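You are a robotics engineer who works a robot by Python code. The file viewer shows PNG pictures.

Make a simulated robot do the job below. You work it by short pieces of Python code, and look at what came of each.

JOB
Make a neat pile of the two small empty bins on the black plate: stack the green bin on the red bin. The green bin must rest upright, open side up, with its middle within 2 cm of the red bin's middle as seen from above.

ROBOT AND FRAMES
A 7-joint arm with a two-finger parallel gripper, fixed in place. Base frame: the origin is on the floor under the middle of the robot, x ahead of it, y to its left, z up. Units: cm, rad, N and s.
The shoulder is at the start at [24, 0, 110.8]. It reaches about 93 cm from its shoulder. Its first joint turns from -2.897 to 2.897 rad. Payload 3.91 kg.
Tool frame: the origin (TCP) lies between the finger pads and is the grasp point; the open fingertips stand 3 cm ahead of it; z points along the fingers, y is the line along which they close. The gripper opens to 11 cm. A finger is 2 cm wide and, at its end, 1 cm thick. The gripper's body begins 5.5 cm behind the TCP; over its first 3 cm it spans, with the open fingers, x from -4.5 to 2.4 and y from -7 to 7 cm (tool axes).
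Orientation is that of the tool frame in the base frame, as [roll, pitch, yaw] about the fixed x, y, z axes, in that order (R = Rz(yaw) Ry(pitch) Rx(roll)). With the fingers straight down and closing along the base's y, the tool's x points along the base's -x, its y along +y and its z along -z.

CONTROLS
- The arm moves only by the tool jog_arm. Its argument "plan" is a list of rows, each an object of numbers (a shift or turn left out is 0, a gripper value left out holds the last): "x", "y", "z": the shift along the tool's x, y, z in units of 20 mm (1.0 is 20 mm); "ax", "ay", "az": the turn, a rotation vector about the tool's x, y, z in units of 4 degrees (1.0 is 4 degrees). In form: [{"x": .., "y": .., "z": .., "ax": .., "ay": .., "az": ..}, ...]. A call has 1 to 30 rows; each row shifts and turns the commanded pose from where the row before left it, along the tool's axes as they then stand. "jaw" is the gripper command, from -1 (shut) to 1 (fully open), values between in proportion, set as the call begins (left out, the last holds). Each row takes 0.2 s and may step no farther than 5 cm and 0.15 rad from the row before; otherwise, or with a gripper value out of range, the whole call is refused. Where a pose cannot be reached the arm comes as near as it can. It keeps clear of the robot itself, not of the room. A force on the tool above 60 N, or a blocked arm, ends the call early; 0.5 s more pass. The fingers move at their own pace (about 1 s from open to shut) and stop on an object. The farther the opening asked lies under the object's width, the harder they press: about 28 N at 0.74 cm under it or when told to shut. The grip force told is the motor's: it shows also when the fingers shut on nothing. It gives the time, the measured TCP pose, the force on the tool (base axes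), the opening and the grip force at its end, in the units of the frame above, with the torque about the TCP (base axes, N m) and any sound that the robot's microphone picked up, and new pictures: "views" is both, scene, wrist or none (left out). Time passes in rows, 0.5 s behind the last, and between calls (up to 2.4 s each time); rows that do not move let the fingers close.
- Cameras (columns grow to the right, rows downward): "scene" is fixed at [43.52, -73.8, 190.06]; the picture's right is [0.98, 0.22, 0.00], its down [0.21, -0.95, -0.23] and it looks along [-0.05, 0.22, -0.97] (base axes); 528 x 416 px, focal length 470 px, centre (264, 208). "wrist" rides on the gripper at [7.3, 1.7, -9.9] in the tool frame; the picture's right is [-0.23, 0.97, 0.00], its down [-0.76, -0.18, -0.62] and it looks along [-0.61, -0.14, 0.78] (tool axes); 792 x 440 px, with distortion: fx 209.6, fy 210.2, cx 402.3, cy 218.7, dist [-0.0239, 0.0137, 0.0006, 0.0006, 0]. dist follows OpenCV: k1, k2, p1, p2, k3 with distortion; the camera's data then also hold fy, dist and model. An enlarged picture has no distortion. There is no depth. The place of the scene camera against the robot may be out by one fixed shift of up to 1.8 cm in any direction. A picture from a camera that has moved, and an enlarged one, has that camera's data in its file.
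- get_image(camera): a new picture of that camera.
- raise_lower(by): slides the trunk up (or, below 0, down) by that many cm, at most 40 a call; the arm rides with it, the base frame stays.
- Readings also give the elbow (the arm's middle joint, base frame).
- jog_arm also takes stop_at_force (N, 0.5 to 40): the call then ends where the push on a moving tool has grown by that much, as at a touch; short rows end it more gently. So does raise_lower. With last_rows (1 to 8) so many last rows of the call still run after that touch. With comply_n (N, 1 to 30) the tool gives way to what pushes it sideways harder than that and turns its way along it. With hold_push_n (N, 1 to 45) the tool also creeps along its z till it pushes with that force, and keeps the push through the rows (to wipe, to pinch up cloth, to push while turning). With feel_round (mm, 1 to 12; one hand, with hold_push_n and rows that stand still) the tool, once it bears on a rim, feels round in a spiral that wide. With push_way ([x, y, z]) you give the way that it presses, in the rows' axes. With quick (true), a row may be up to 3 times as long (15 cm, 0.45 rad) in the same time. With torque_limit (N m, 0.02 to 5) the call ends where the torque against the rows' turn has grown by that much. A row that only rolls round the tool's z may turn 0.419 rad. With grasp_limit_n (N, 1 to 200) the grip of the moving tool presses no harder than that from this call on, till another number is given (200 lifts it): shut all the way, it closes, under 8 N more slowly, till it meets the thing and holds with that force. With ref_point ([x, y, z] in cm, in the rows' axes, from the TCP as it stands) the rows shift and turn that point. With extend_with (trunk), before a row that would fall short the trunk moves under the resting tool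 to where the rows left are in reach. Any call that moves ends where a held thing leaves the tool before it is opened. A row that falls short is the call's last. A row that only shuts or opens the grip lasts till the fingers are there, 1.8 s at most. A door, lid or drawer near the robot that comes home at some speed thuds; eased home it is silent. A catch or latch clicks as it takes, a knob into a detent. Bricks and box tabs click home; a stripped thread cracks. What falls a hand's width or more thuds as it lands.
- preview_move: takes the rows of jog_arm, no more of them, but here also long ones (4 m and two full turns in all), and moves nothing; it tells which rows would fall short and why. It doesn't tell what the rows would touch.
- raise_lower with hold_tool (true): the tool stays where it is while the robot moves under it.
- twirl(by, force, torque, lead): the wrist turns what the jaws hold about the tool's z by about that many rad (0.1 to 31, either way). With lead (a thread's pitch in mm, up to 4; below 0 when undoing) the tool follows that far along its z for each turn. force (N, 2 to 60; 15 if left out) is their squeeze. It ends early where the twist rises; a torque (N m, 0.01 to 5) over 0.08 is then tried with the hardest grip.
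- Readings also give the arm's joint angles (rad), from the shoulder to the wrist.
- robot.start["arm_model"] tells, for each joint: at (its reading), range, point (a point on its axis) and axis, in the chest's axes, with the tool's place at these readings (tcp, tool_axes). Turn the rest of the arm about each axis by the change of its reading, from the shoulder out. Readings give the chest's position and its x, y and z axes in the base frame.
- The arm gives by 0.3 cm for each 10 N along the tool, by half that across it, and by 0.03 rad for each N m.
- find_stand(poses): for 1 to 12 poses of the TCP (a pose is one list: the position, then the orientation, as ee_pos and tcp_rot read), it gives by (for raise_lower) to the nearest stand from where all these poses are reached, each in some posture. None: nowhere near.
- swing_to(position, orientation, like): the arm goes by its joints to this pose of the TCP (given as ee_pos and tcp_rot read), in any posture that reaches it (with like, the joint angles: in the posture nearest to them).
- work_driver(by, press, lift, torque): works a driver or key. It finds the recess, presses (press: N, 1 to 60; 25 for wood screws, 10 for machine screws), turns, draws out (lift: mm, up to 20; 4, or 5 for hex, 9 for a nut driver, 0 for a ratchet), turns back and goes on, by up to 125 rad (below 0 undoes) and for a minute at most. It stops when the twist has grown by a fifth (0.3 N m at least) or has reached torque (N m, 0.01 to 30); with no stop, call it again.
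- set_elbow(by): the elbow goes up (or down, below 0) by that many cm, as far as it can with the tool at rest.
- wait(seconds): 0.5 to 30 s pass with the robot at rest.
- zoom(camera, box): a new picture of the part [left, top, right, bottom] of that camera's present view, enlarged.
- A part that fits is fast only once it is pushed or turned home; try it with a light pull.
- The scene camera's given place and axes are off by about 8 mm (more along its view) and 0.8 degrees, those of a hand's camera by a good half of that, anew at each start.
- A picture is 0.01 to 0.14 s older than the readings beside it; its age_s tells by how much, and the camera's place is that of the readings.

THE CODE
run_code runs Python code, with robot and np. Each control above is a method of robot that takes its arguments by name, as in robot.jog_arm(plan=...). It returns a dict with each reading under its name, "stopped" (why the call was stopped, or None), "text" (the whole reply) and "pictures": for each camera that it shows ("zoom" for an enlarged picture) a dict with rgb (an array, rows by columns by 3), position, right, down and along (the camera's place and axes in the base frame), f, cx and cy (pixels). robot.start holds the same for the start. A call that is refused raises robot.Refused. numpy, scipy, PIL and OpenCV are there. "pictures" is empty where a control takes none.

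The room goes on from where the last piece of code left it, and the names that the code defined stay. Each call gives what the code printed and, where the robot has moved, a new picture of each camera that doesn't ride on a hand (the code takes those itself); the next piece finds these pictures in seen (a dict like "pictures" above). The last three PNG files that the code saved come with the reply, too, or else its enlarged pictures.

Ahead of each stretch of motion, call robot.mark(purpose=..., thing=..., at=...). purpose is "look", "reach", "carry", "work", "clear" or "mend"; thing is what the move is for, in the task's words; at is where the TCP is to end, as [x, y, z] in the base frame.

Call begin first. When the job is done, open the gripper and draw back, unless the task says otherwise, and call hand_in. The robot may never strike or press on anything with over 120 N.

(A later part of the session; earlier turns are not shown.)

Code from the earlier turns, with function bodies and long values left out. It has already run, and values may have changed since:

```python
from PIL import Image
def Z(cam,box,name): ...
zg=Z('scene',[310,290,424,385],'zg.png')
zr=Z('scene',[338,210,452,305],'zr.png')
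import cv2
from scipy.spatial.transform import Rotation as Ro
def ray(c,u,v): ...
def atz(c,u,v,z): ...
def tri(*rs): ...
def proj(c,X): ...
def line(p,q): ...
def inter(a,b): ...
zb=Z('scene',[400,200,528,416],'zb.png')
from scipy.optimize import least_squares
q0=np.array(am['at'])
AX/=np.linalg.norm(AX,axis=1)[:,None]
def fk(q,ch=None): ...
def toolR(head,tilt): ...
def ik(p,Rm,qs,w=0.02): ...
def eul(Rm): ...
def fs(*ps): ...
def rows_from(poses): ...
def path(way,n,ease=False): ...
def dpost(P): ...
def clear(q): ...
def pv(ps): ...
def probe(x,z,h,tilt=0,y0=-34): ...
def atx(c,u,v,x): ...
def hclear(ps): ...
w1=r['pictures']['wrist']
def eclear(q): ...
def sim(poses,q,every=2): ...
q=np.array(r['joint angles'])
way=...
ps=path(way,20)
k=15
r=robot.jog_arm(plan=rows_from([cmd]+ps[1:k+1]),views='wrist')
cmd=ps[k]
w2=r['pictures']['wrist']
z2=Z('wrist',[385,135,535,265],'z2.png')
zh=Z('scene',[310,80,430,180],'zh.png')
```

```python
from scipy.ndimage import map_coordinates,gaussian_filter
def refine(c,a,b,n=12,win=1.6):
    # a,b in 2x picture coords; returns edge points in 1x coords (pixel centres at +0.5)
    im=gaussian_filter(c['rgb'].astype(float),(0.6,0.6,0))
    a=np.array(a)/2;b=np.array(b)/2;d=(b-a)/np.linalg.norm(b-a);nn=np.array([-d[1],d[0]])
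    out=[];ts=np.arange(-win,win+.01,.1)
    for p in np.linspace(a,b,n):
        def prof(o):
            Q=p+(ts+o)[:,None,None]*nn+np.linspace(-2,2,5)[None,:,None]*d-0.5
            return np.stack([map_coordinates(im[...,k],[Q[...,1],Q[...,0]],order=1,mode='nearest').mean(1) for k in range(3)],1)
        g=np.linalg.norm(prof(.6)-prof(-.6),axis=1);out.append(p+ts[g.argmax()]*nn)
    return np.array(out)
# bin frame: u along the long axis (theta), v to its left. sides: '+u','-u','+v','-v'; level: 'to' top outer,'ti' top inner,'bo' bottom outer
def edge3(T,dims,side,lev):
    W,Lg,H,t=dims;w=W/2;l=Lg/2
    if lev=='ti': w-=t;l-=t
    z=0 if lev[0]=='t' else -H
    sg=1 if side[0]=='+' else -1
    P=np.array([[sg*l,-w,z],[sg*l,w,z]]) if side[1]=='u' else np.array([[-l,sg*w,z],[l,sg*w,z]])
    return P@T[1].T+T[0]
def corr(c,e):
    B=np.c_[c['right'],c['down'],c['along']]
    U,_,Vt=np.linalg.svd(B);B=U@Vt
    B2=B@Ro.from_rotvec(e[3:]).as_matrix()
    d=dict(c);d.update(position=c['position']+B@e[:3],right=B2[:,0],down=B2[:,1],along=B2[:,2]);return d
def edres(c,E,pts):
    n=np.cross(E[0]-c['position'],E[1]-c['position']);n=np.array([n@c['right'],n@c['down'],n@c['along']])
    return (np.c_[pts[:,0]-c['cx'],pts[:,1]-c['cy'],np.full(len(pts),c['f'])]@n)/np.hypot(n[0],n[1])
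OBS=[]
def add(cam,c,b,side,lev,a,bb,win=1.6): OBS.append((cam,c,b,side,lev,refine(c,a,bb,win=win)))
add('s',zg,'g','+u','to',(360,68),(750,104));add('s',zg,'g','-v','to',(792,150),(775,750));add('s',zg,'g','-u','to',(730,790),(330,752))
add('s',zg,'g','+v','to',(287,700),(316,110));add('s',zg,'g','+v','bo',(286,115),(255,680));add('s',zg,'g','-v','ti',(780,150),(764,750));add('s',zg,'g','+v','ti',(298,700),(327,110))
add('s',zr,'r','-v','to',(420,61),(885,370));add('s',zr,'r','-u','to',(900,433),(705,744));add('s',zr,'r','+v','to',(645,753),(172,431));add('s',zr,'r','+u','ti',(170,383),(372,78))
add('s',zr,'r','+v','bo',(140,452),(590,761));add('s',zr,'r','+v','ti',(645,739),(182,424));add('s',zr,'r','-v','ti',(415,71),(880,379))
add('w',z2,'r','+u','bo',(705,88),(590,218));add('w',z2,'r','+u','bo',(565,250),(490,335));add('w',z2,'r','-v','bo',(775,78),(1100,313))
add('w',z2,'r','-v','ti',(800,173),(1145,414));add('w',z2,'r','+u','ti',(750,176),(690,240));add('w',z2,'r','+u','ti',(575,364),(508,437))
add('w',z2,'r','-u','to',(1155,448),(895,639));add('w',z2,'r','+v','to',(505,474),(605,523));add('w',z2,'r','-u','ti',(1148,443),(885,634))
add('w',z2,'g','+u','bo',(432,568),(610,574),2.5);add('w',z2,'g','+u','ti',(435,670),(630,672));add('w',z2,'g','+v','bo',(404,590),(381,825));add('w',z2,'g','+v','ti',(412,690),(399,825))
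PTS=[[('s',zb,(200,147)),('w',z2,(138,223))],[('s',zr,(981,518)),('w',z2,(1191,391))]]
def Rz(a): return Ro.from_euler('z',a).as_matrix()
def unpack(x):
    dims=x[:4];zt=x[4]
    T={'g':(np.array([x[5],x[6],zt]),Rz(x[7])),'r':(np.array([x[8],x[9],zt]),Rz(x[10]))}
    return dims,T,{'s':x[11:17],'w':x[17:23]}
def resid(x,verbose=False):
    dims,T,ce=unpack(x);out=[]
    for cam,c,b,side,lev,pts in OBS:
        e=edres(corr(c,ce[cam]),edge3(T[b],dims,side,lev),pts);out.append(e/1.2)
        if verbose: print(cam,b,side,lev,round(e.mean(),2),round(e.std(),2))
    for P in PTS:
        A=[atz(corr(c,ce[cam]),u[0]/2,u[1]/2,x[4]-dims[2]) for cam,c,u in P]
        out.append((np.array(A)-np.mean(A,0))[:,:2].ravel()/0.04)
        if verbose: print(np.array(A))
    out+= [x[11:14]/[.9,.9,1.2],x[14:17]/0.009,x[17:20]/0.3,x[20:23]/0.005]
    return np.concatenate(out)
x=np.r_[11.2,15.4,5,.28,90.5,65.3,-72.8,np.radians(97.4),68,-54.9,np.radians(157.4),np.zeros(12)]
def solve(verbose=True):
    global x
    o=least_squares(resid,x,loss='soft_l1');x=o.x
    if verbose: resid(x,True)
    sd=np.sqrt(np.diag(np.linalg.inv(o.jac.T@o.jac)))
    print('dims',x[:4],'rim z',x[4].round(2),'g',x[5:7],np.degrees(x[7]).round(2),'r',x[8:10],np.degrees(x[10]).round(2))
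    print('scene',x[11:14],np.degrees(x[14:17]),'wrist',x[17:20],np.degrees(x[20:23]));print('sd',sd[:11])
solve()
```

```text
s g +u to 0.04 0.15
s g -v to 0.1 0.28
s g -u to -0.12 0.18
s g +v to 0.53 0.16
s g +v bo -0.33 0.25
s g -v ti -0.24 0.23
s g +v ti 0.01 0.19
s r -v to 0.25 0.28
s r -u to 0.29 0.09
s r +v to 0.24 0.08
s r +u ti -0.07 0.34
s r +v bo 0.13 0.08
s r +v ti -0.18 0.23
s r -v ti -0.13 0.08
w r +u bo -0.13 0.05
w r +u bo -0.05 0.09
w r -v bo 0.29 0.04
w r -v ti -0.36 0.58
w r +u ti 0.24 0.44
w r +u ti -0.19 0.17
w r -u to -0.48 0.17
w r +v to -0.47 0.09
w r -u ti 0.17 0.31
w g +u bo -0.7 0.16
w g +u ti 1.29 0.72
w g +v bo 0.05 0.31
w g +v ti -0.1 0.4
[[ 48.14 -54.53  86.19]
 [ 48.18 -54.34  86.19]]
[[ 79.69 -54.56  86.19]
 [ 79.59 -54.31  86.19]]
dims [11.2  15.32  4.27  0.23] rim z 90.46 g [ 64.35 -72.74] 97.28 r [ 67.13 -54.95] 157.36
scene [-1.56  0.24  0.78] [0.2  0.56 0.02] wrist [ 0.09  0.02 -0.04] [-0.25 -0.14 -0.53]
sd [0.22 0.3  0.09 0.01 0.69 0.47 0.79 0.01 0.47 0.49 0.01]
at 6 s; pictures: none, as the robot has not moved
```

```python
def grasp(d,tilt,dz=0.0):
    dims,T,_=unpack(x)
    p=T['g'][0]+T['g'][1]@np.array([d,dims[0]/2-dims[3]/2,dz])
    return p,np.degrees(x[7]),-tilt
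cw=[*cmd[0],114.1,-6.9]
print(eul(toolR(*cw[3:])),eul(cmd[1]))
for tilt in (26,30,33,36):
    for d in (2,3,4):
        p,h,t=grasp(d,tilt);Rm=toolR(h,t);pre=p-7*Rm[:,2]
        ps=path([cw,[*pre,h,t],[*p,h,t]],16)
        print(tilt,d,round(np.linalg.norm((p-20.5*Rm[:,2])-[24,0,110.8]),1),pv([cmd]+ps[1:])[:120])
```

```text
[3.14 0.12 1.99] [-3.14  0.12  1.99]
26 2 71.0 every row is in reach
26 3 70.0 every row is in reach
26 4 69.1 every row is in reach
30 2 69.8 every row is in reach
30 3 68.9 every row is in reach
30 4 68.0 every row is in reach
33 2 69.0 every row is in reach
33 3 68.1 every row is in reach
33 4 67.1 every row is in reach
36 2 68.2 every row is in reach
36 3 67.3 every row is in reach
36 4 66.4 every row is in reach
at 6 s; pictures: scene
```

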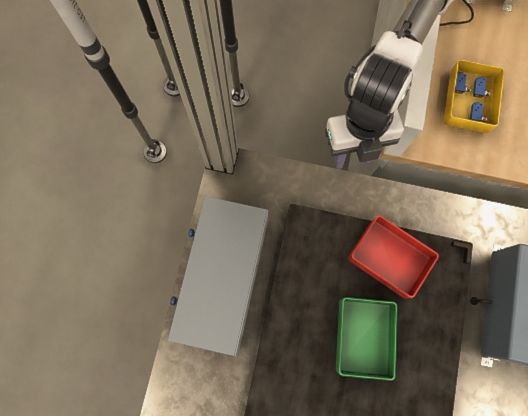

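```python
p,h,t=grasp(2.5,30);Rm=toolR(h,t);pre=p-7*Rm[:,2]
ps=path([cw,[*(p-16*Rm[:,2]+[-.5,3,-1]),h+3,t+5],[*pre,h,t]],12,ease=True)
sim(ps,np.array(r['joint angles']),3)
assert pv([cmd]+ps[1:]).startswith('every')
robot.mark(purpose='reach',thing='green bin',at=[float(v) for v in p])
r=robot.jog_arm(plan=rows_from([cmd]+ps[1:]),views='wrist')
cmd=ps[-1];print(cmd[0],eul(cmd[1]).round(3).tolist())
print(r['text'])
```

```text
0 [ 52.35 -41.56 110.3 ] [ 0.05  1.84  1.28  1.74 -1.81 -1.71 -0.7 ] 0.0 [ 58.2   -5.09 121.17] [22.14 15.1 ] 10.5
3 [ 54.1  -47.42 109.09] [ 0.15  1.8   1.32  1.62 -1.69 -1.61 -0.56] 0.0 [ 57.92  -8.38 119.86] [23.37 16.54] 9.4
6 [ 56.21 -55.65 105.72] [ 0.28  1.73  1.38  1.43 -1.56 -1.43 -0.39] 0.0 [ 57.04 -13.15 116.98] [25.67 19.85] 6.9
9 [ 57.58 -63.1  101.05] [ 0.43  1.64  1.43  1.2  -1.48 -1.26 -0.23] 0.0 [ 55.08 -18.11 113.65] [26.41 23.84] 4.1
12 [ 58.15 -67.49  96.53] [ 0.54  1.57  1.45  1.02 -1.44 -1.15 -0.13] 0.0 [ 52.98 -21.51 111.01] [25.24 26.51] 3.7
[ 58.15 -67.49  96.53] [3.142, 0.524, 1.698]
time_s: 8.6
ee_pos: [58.29, -67.46, 96.61]
tcp_rot: [3.14, 0.526, 1.693]
wrist_force: [-0.9, 0.1, -0.3]
torque: [0.03, -0.01, 0.0]
finger_gap: 4.16
finger_force: 0.1
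joint angles: [0.543, 1.564, 1.445, 1.023, -1.436, -1.155, -0.122]
elbow: [53.04, -21.56, 110.93]
joints allow a turn about the tool's z of: [3.142, -2.967]
trunk travel left (down, up): [-62.3, 5.9]
chest position: [13.96, -0.01, 110.61]
chest axes: [[1.0, 0.0, 0.0], [0.0, 1.0, 0.0], [0.0, 0.0, 1.0]]
at 9 s; pictures: scene
```

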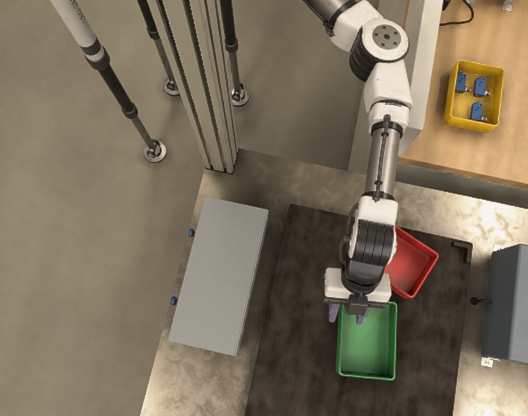

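```python
w3=robot.get_image(camera='wrist')['pictures']['wrist']
Image.fromarray(w3['rgb']).resize((1584,880),Image.LANCZOS).save('w3.png')
z3=Z('wrist',[300,40,600,260],'z3.png')
zs3=Z('scene',[300,260,430,390],'zs3.png')
```

```text
z3.png {'position': array([ 58.41, -56.14, 101.39]), 'right': array([ 0.99, -0.08,  0.11]), 'down': array([-0.13, -0.37,  0.92]), 'along': array([-0.03, -0.93, -0.38]), 'f': 416.4, 'cx': 300.7, 'cy': 358.4, 'age_s': 0.051} (441, 792, 3)
zs3.png {'position': array([ 43.52, -73.8 , 190.06]), 'right': array([0.98, 0.22, 0.  ]), 'down': array([ 0.21, -0.95, -0.23]), 'along': array([-0.05,  0.22, -0.97]), 'f': 1505.3, 'cx': -59.2, 'cy': -166.4, 'age_s': 0.055} (416, 528, 3)
at 9 s; pictures: w3.png, z3.png, zs3.png
```

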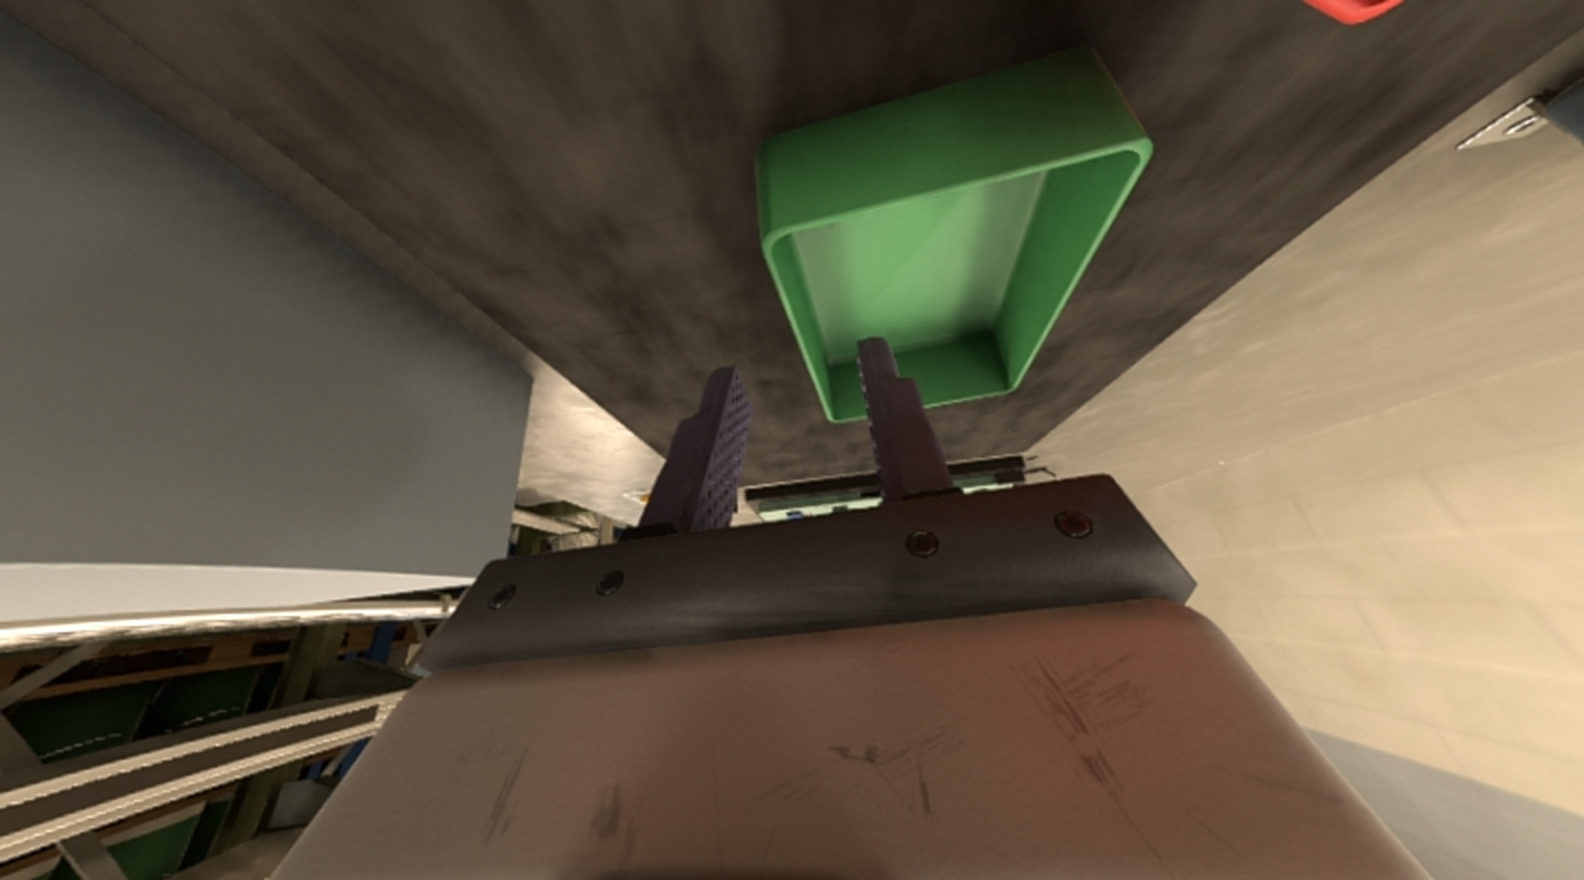

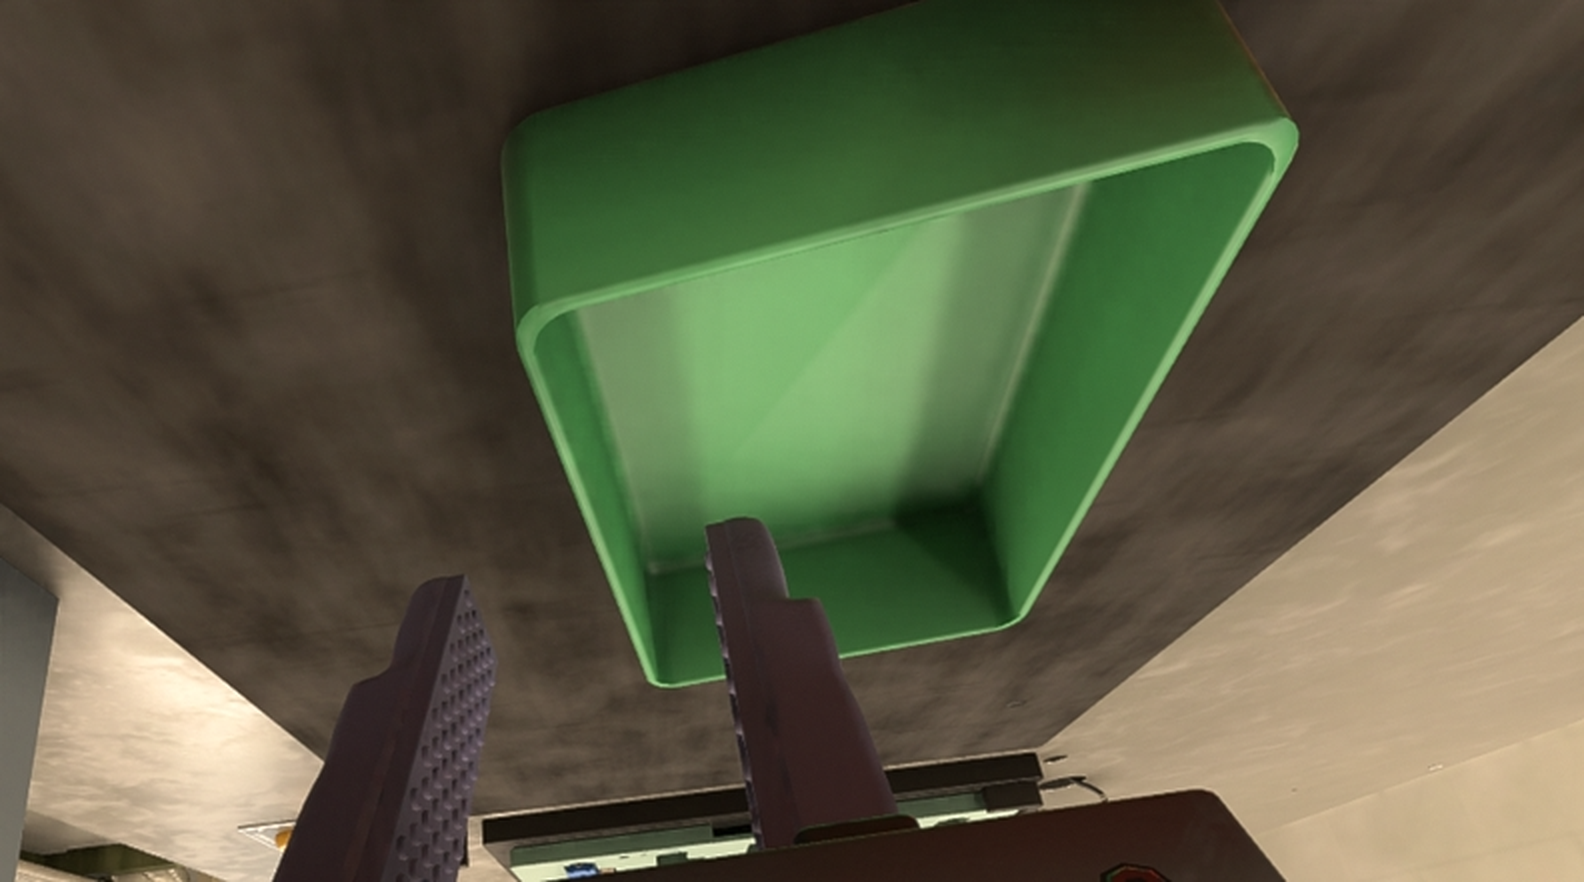

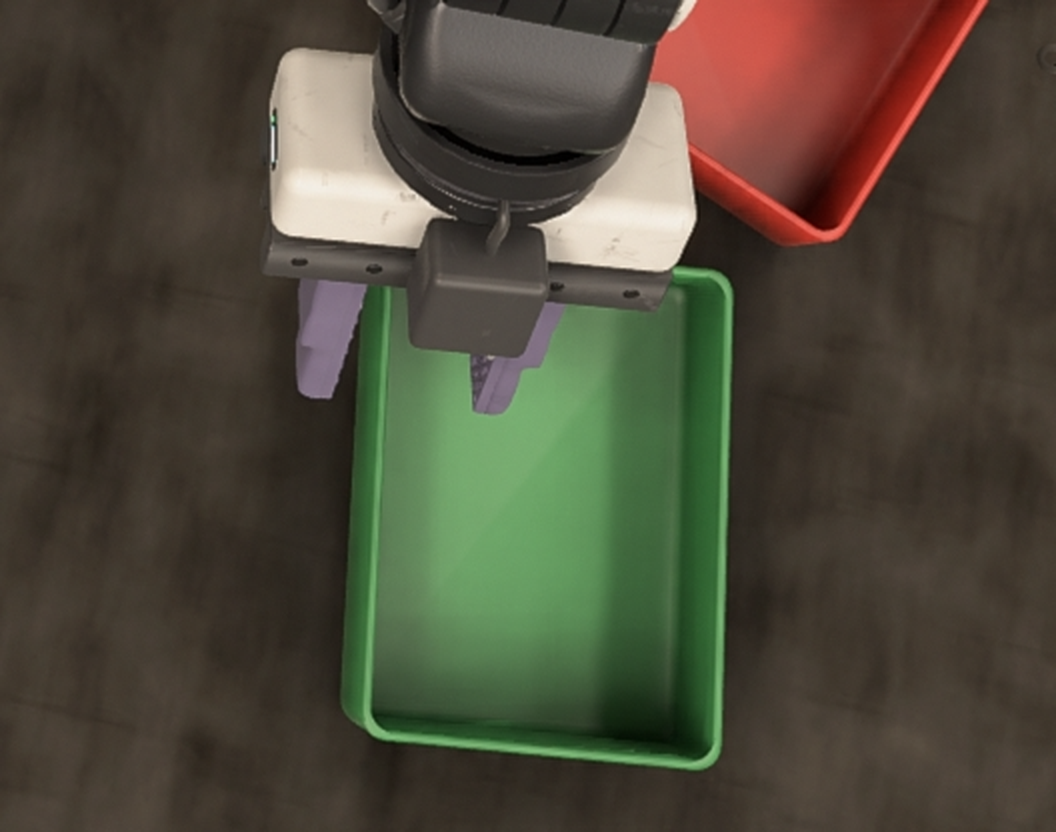

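```python
add('w',z3,'g','+u','bo',(550,108),(900,6),2.5);add('w',z3,'g','+u','ti',(590,305),(1230,145));add('w',z3,'g','+v','to',(528,375),(645,670),2)
add('w',z3,'g','+v','ti',(541,375),(650,668));add('w',z3,'g','-v','to',(1283,180),(1035,600),2);add('w',z3,'g','-v','ti',(1264,188),(1028,600));add('w',z3,'g','-u','to',(850,657),(1000,629));add('w',z3,'g','-u','to',(675,687),(718,680))
def TT(r): return np.array(r['ee_pos']),Ro.from_euler('xyz',r['tcp_rot']).as_matrix()
T3=TT(r)
resid0=resid
def resid(x,verbose=False):
    a,g,zt,sx,sz,y1,y2=x[23:30]
    W=lambda P:np.array(P)@T3[1].T+T3[0]
    e1=proj(corr(z3,x[17:23]),W([[a,-g,zt],[a,g,zt]]))-np.array([[465,575],[707,526]])/2
    e2=proj(corr(zs3,x[11:17]),W([[-a,-g,zt],[-a,g,zt]]))-np.array([[332,398],[473,412]])/2
    e3=proj(corr(w3,x[17:23]),W([[sx,-y2,sz],[sx,-y1,sz],[sx,y1,sz],[sx,y2,sz]]))-np.array([[502,595],[610,582],[922,543],[1073,524]])/2
    if verbose: print(e1.ravel(),e2.ravel(),e3.ravel(),x[23:30])
    return np.r_[resid0(x,verbose),e1.ravel(),e2.ravel(),e3.ravel()*2,(a-.7)/.2,(g-2.1)/.08,(zt-3)/.1,(sx-2.4)/.5,(sz+6.5)/1]
x=np.r_[x,.7,2.08,3,2.4,-6.5,2.3,4.3]
solve()
```

```text
[ 0.23 -0.04 -0.46  0.08] [-0.08 -0.01  0.79 -0.22] [ 0.05  0.43  0.02  0.19 -0.01 -0.07 -0.04 -0.48] [ 1.01  2.16  3.02  2.37 -6.36  2.49  4.53]
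s g +u to 0.16 0.15
s g -v to 0.05 0.31
s g -u to -0.13 0.17
s g +v to 0.66 0.16
s g +v bo -0.33 0.25
s g -v ti -0.23 0.24
s g +v ti 0.07 0.18
s r -v to 0.23 0.26
s r -u to 0.22 0.09
s r +v to 0.17 0.09
s r +u ti 0.03 0.32
s r +v bo 0.19 0.09
s r +v ti -0.32 0.23
s r -v ti -0.09 0.11
w r +u bo -0.14 0.04
w r +u bo -0.12 0.09
w r -v bo 0.22 0.05
w r -v ti -0.08 0.6
w r +u ti 0.25 0.44
w r +u ti -0.27 0.18
w r -u to -0.37 0.1
w r +v to -0.52 0.09
w r -u ti 0.22 0.23
w g +u bo -0.95 0.17
w g +u ti 1.18 0.75
w g +v bo -0.04 0.28
w g +v ti -0.04 0.38
w g +u bo 0.14 0.26
w g +u ti -0.19 0.56
w g +v to 0.14 0.16
w g +v ti -0.06 0.23
w g -v to 0.01 0.11
w g -v ti -0.17 0.12
w g -u to 0.14 0.6
w g -u to -0.03 0.07
[[ 48.27 -53.71  87.16]
 [ 48.3  -53.55  87.16]]
[[ 79.15 -53.81  87.16]
 [ 79.03 -53.57  87.16]]
dims [10.97 14.99  4.19  0.22] rim z 91.36 g [ 64.1  -71.59] 97.15 r [ 66.86 -54.16] 157.22
scene [-0.92 -0.39  2.13] [0.34 0.49 0.16] wrist [ 0.41 -0.04 -0.5 ] [-0.32 -0.38 -0.53]
sd [0.02 0.03 0.03 0.01 0.1  0.03 0.06 0.   0.04 0.05 0.  ]
at 9 s; pictures: none, as the robot has not moved
```

```python
from scipy.spatial.transform import Slerp
def lin(A,B,n):
    u=0.5-0.5*np.cos(np.pi*np.linspace(0,1,n+1));u=0.6*u+0.4*np.linspace(0,1,n+1)
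    S=Slerp([0,1],Ro.from_matrix([A[1],B[1]]))
    return [(A[0]+(B[0]-A[0])*t,S(min(t,1)).as_matrix()) for t in u]
p,h,t=grasp(1.6,30,0.2);Rm=toolR(h+0.2,t)
off=T3[0]-cmd[0];print(p,off)
ps=lin(cmd,(p-off*0.7,Rm),7)
assert pv(ps).startswith('every')
robot.mark(purpose='reach',thing='green bin',at=[float(v) for v in p])
r=robot.jog_arm(plan=rows_from(ps));cmd=ps[-1]
print(r['text'])
if r['stopped'] is None and np.linalg.norm(r['wrist_force'])<4 and np.linalg.norm(np.array(r['ee_pos'])-p)<0.35:
    r=robot.jog_arm(plan=[{'x':0}],jaw=-1,views='wrist')
    print(r['text'])
    w4=r['pictures']['wrist'];T4=TT(r)
    Image.fromarray(w4['rgb']).resize((1584,880),Image.LANCZOS).save('w4.png')
    zs4=Z('scene',[300,260,430,390],'zs4.png')
```

```text
[ 58.57 -70.67  91.56] [0.14 0.03 0.08]
time_s: 10.4
ee_pos: [58.48, -70.53, 91.47]
tcp_rot: [3.14, 0.526, 1.693]
wrist_force: [0.6, 0.3, -0.4]
torque: [-0.01, 0.03, -0.01]
finger_gap: 4.16
finger_force: 0.1
joint angles: [0.668, 1.494, 1.44, 0.806, -1.412, -1.087, -0.023]
elbow: [49.91, -25.03, 108.37]
joints allow a turn about the tool's z of: [2.967, -2.967]
trunk travel left (down, up): [-62.3, 5.9]
chest position: [13.96, -0.01, 110.61]
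chest axes: [[1.0, 0.0, 0.0], [0.0, 1.0, 0.0], [0.0, 0.0, 1.0]]
time_s: 11.6
ee_pos: [58.48, -70.53, 91.5]
tcp_rot: [3.14, 0.523, 1.698]
wrist_force: [0.4, 0.1, 0.0]
mean force: [-0.04, -0.15, -0.12]
torque: [0.01, 0.03, -0.02]
finger_gap: 0.02
finger_force: 21.9
joint angles: [0.668, 1.494, 1.442, 0.81, -1.408, -1.087, -0.031]
elbow: [49.91, -25.03, 108.37]
joints allow a turn about the tool's z of: [2.967, -2.967]
trunk travel left (down, up): [-62.3, 5.9]
chest position: [13.96, -0.01, 110.61]
chest axes: [[1.0, 0.0, 0.0], [0.0, 1.0, 0.0], [0.0, 0.0, 1.0]]
zs4.png {'position': array([ 43.52, -73.8 , 190.06]), 'right': array([0.98, 0.22, 0.  ]), 'down': array([ 0.21, -0.95, -0.23]), 'along': array([-0.05,  0.22, -0.97]), 'f': 1505.3, 'cx': -59.2, 'cy': -166.4, 'age_s': 0.098} (416, 528, 3)
at 12 s; pictures: scene, w4.png, zs4.png
```

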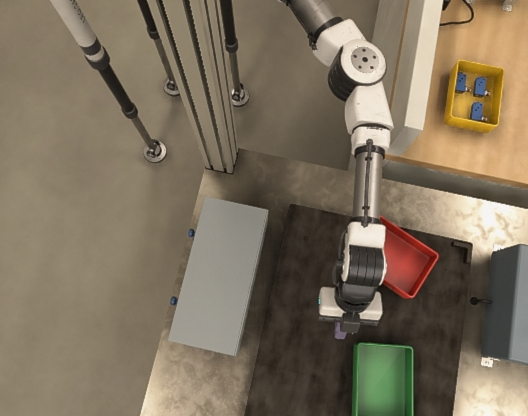

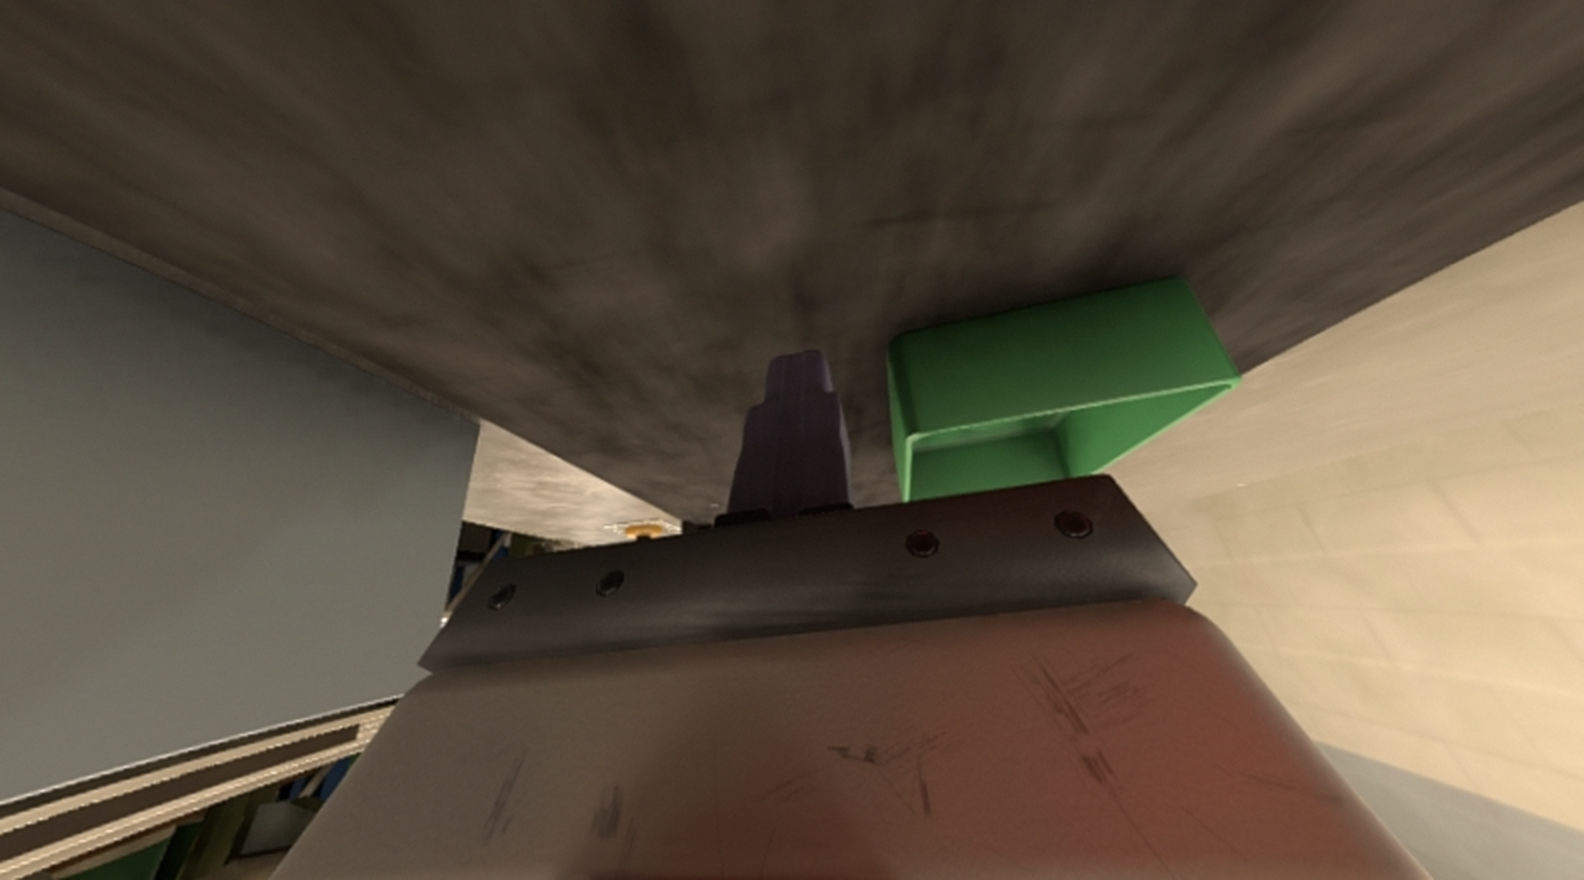

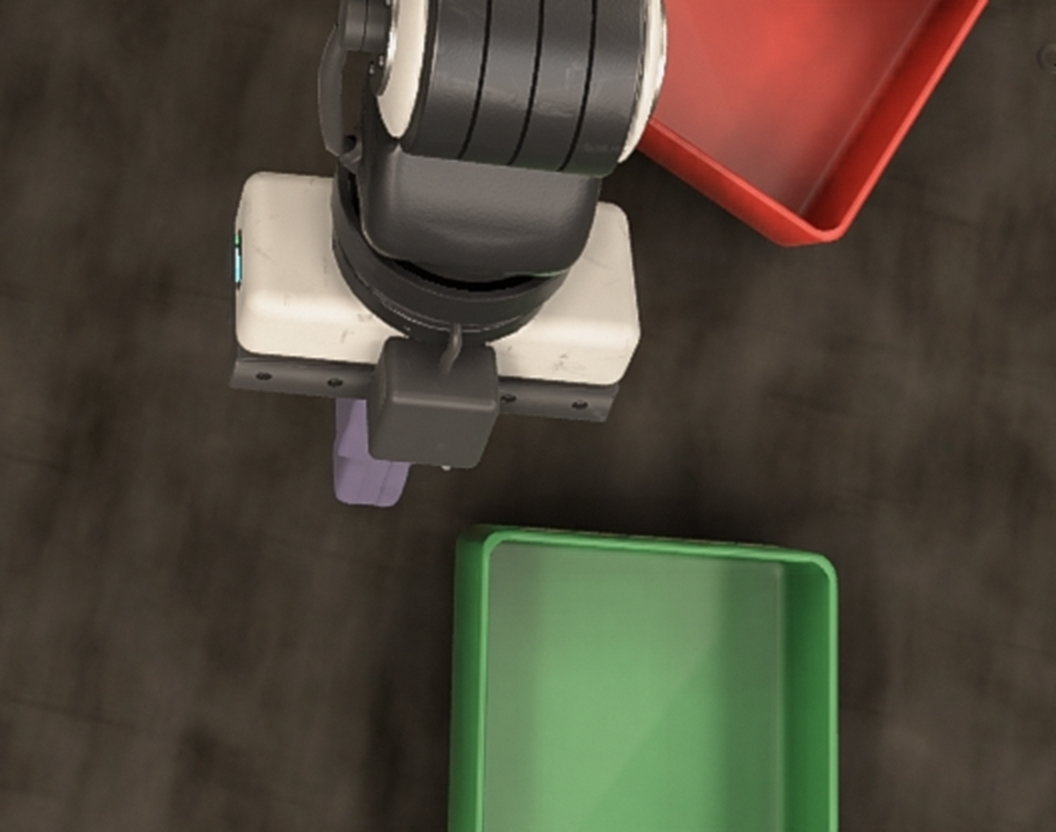

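```python
z5=Z('wrist',[420,125,640,260],'z5.png')
zs5=Z('scene',[330,330,440,416],'zs5.png')
def overlay(c,cam,Ts,name,sc=2):
    dims,_,ce=unpack(x);cc=corr(c,ce[cam])
    im=np.array(Image.fromarray(c['rgb']).resize((c['rgb'].shape[1]*sc,c['rgb'].shape[0]*sc),Image.LANCZOS))
    for T,col in Ts:
        for sd in('+u','-u','+v','-v'):
            for lev in('to','bo'):
                E=edge3(T,dims,sd,lev);P=np.linspace(E[0],E[1],30);P=P[(P-cc['position'])@cc['along']>1]
                for u in proj(cc,P)*sc: cv2.circle(im,(int(u[0]),int(u[1])),1,col,-1)
    Image.fromarray(im).save(name)
zr5=robot.zoom(camera='scene',box=[338,210,452,305])['pictures']['zoom']
overlay(zr5,'s',[(unpack(x)[1]['r'],(0,255,255))],'o.png')
```

```text
z5.png {'position': array([ 58.74, -59.22,  96.46]), 'right': array([ 0.99, -0.07,  0.12]), 'down': array([-0.13, -0.37,  0.92]), 'along': array([-0.02, -0.93, -0.37]), 'f': 680.1, 'cx': -20.9, 'cy': 306.2, 'age_s': 0.027} (441, 792, 3)
zs5.png {'position': array([ 43.52, -73.8 , 190.06]), 'right': array([0.98, 0.22, 0.  ]), 'down': array([ 0.21, -0.95, -0.23]), 'along': array([-0.05,  0.22, -0.97]), 'f': 2258.0, 'cx': -316.8, 'cy': -582.4, 'age_s': 0.098} (416, 528, 3)
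at 12 s; pictures: z5.png, zs5.png, o.png
```

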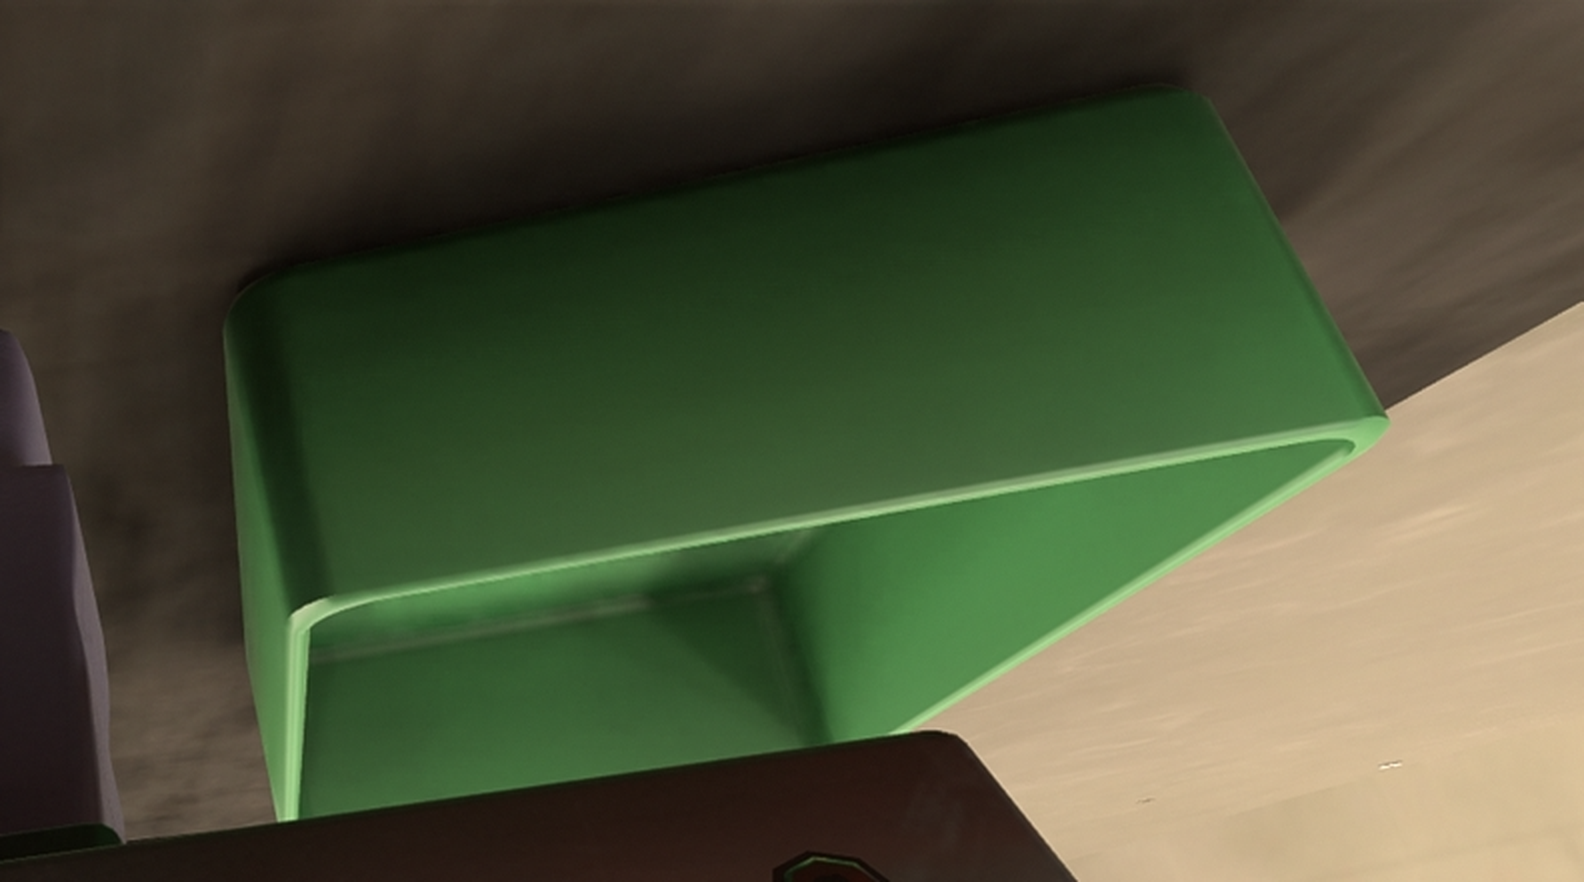

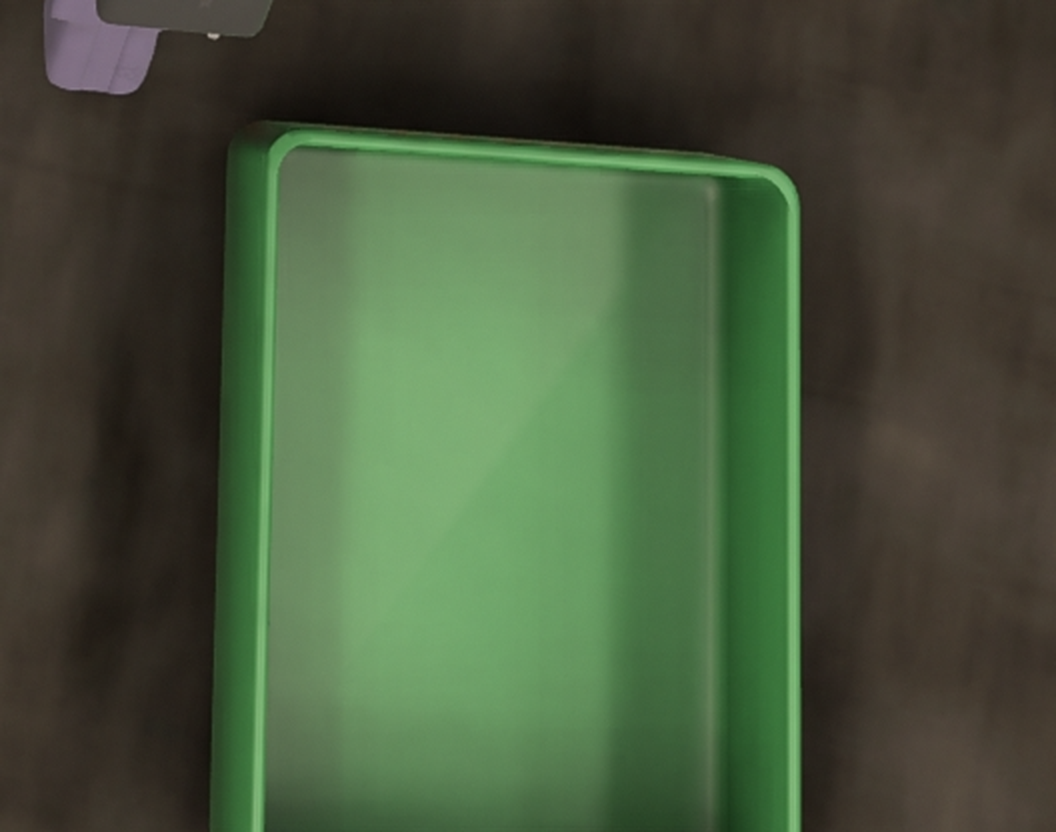

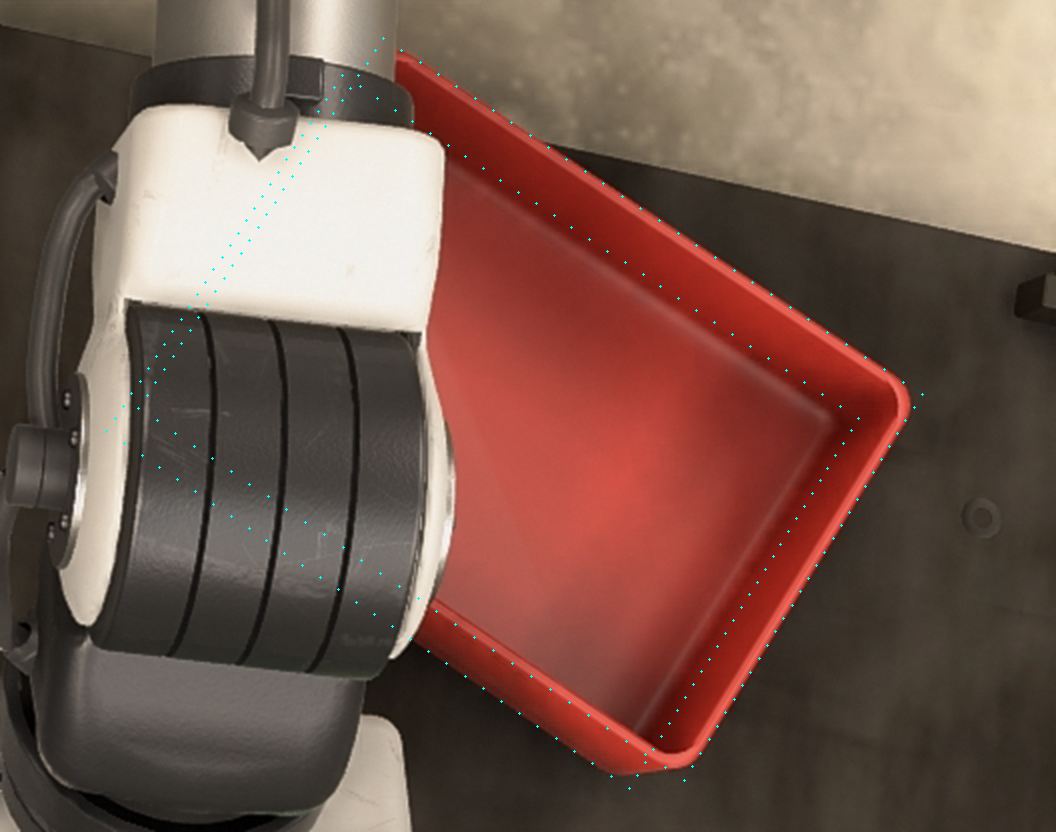

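```python
def unpack(x):
    dims=x[:4];zt=x[4]
    T={'g':(np.array([x[5],x[6],zt]),Rz(x[7])),'r':(np.array([x[8],x[9],zt]),Rz(x[10])),'g2':(np.array([x[30],x[31],zt]),Rz(x[32]))}
    return dims,T,{'s':x[11:17],'w':x[17:23]}
x=np.r_[x[:30],68.2,-79.6,x[7]]
add('w',z5,'g2','+u','ti',(370,603),(1300,443),2);add('w',z5,'g2','-v','to',(1340,469),(940,715),2);add('w',z5,'g2','+v','ti',(309,650),(299,805),2);add('w',z5,'g2','+v','bo',(225,370),(243,620),2);add('w',z5,'g2','+u','bo',(700,177),(1110,90),2.5)
add('s',zs5,'g2','-v','to',(800,220),(801,800));add('s',zs5,'g2','-v','ti',(788,220),(789,800));add('s',zs5,'g2','+v','ti',(278,190),(264,810));add('s',zs5,'g2','+v','to',(266,190),(252,810));add('s',zs5,'g2','+v','bo',(227,170),(211,810));add('s',zs5,'g2','+u','ti',(320,143),(750,174))
solve()
def grasp(d,tilt,dz=0.0,b='g2'):
    dims,T,_=unpack(x)
    p=T[b][0]+T[b][1]@np.array([d,dims[0]/2-dims[3]/2,dz])
    return p,np.degrees(np.arctan2(T[b][1][1,0],T[b][1][0,0])),-tilt
for tilt in (40,44,48,52):
    for d in (4,4.7,5.4):
        p,h,t=grasp(d,tilt,0.4);Rm=toolR(h,t)
        ps=lin(cmd,(p+[0,0,5],Rm),10)+[(p,Rm)]
        print(tilt,d,p,round(np.linalg.norm((p-20.5*Rm[:,2])-[24,0,110.7]),1),pv(ps)[:130])
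```

```text
[ 1.26 -0.39  0.18 -0.23] [-1.1  -0.4  -0.17 -0.33] [ 0.05  0.45  0.01  0.2  -0.02 -0.08 -0.04 -0.5 ] [ 0.91  2.15  2.89  2.35 -6.55  2.45  4.46]
s g +u to 0.43 0.2
s g -v to 1.11 0.37
s g -u to -0.26 0.23
s g +v to 0.9 0.25
s g +v bo 0.31 0.33
s g -v ti 0.72 0.29
s g +v ti 0.42 0.17
s r -v to 0.36 0.35
s r -u to 0.31 0.12
s r +v to -0.19 0.09
s r +u ti 0.46 0.28
s r +v bo -0.03 0.09
s r +v ti -0.57 0.33
s r -v ti -0.06 0.09
w r +u bo -0.44 0.09
w r +u bo -0.17 0.11
w r -v bo 0.57 0.28
w r -v ti 0.47 0.86
w r +u ti 0.21 0.44
w r +u ti 0.0 0.16
w r -u to -0.78 0.2
w r +v to -0.58 0.09
w r -u ti -0.12 0.33
w g +u bo -1.31 0.16
w g +u ti 1.27 0.68
w g +v bo -0.66 0.11
w g +v ti -0.49 0.22
w g +u bo -0.63 0.35
w g +u ti 0.44 0.81
w g +v to -0.03 0.31
w g +v ti -0.17 0.24
w g -v to -1.59 0.15
w g -v ti -1.84 0.16
w g -u to 0.85 0.58
w g -u to 0.91 0.06
w g2 +u ti -1.62 0.42
w g2 -v to 0.22 0.24
w g2 +v ti 1.62 0.32
w g2 +v bo 0.24 0.16
w g2 +u bo 1.11 1.76
s g2 -v to -0.04 0.12
s g2 -v ti -0.57 0.17
s g2 +v ti -1.18 0.54
s g2 +v to -0.07 0.27
s g2 +v bo -0.55 0.33
s g2 +u ti 0.22 0.43
[[ 48.31 -53.76  87.49]
 [ 48.33 -53.55  87.49]]
[[ 78.96 -53.73  87.49]
 [ 78.9  -53.57  87.49]]
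dims [10.85 14.85  4.21  0.22] rim z 91.7 g [ 64.04 -71.42] 97.47 r [ 66.75 -54.13] 157.38
scene [-0.98 -0.63  2.7 ] [ 0.17  0.58 -0.08] wrist [ 0.4   0.12 -0.54] [-0.36 -0.38 -0.51]
sd [0.02 0.03 0.02 0.01 0.1  0.04 0.06 0.   0.04 0.05 0.  ]
40 4 [ 62.83 -76.1   92.1 ] 73.1 would fall short: row 9, 11 (row 9: the arm is stretched; short by 0.9 cm and 0.017 rad; no clear posture reaches the last pose fr
40 4.7 [ 62.73 -75.4   92.1 ] 72.5 would fall short: row 11 (row 11: the arm is stretched; short by 1.9 cm and 0.0 rad; another posture of the arm reaches the last p
40 5.4 [ 62.63 -74.71  92.1 ] 71.8 every row is in reach
44 4 [ 62.83 -76.1   92.1 ] 72.2 every row is in reach
44 4.7 [ 62.73 -75.4   92.1 ] 71.6 every row is in reach
44 5.4 [ 62.63 -74.71  92.1 ] 70.9 every row is in reach
48 4 [ 62.83 -76.1   92.1 ] 71.3 every row is in reach
48 4.7 [ 62.73 -75.4   92.1 ] 70.7 every row is in reach
48 5.4 [ 62.63 -74.71  92.1 ] 70.1 every row is in reach
52 4 [ 62.83 -76.1   92.1 ] 70.6 every row is in reach
52 4.7 [ 62.73 -75.4   92.1 ] 69.9 every row is in reach
52 5.4 [ 62.63 -74.71  92.1 ] 69.3 every row is in reach
at 12 s; pictures: scene
```

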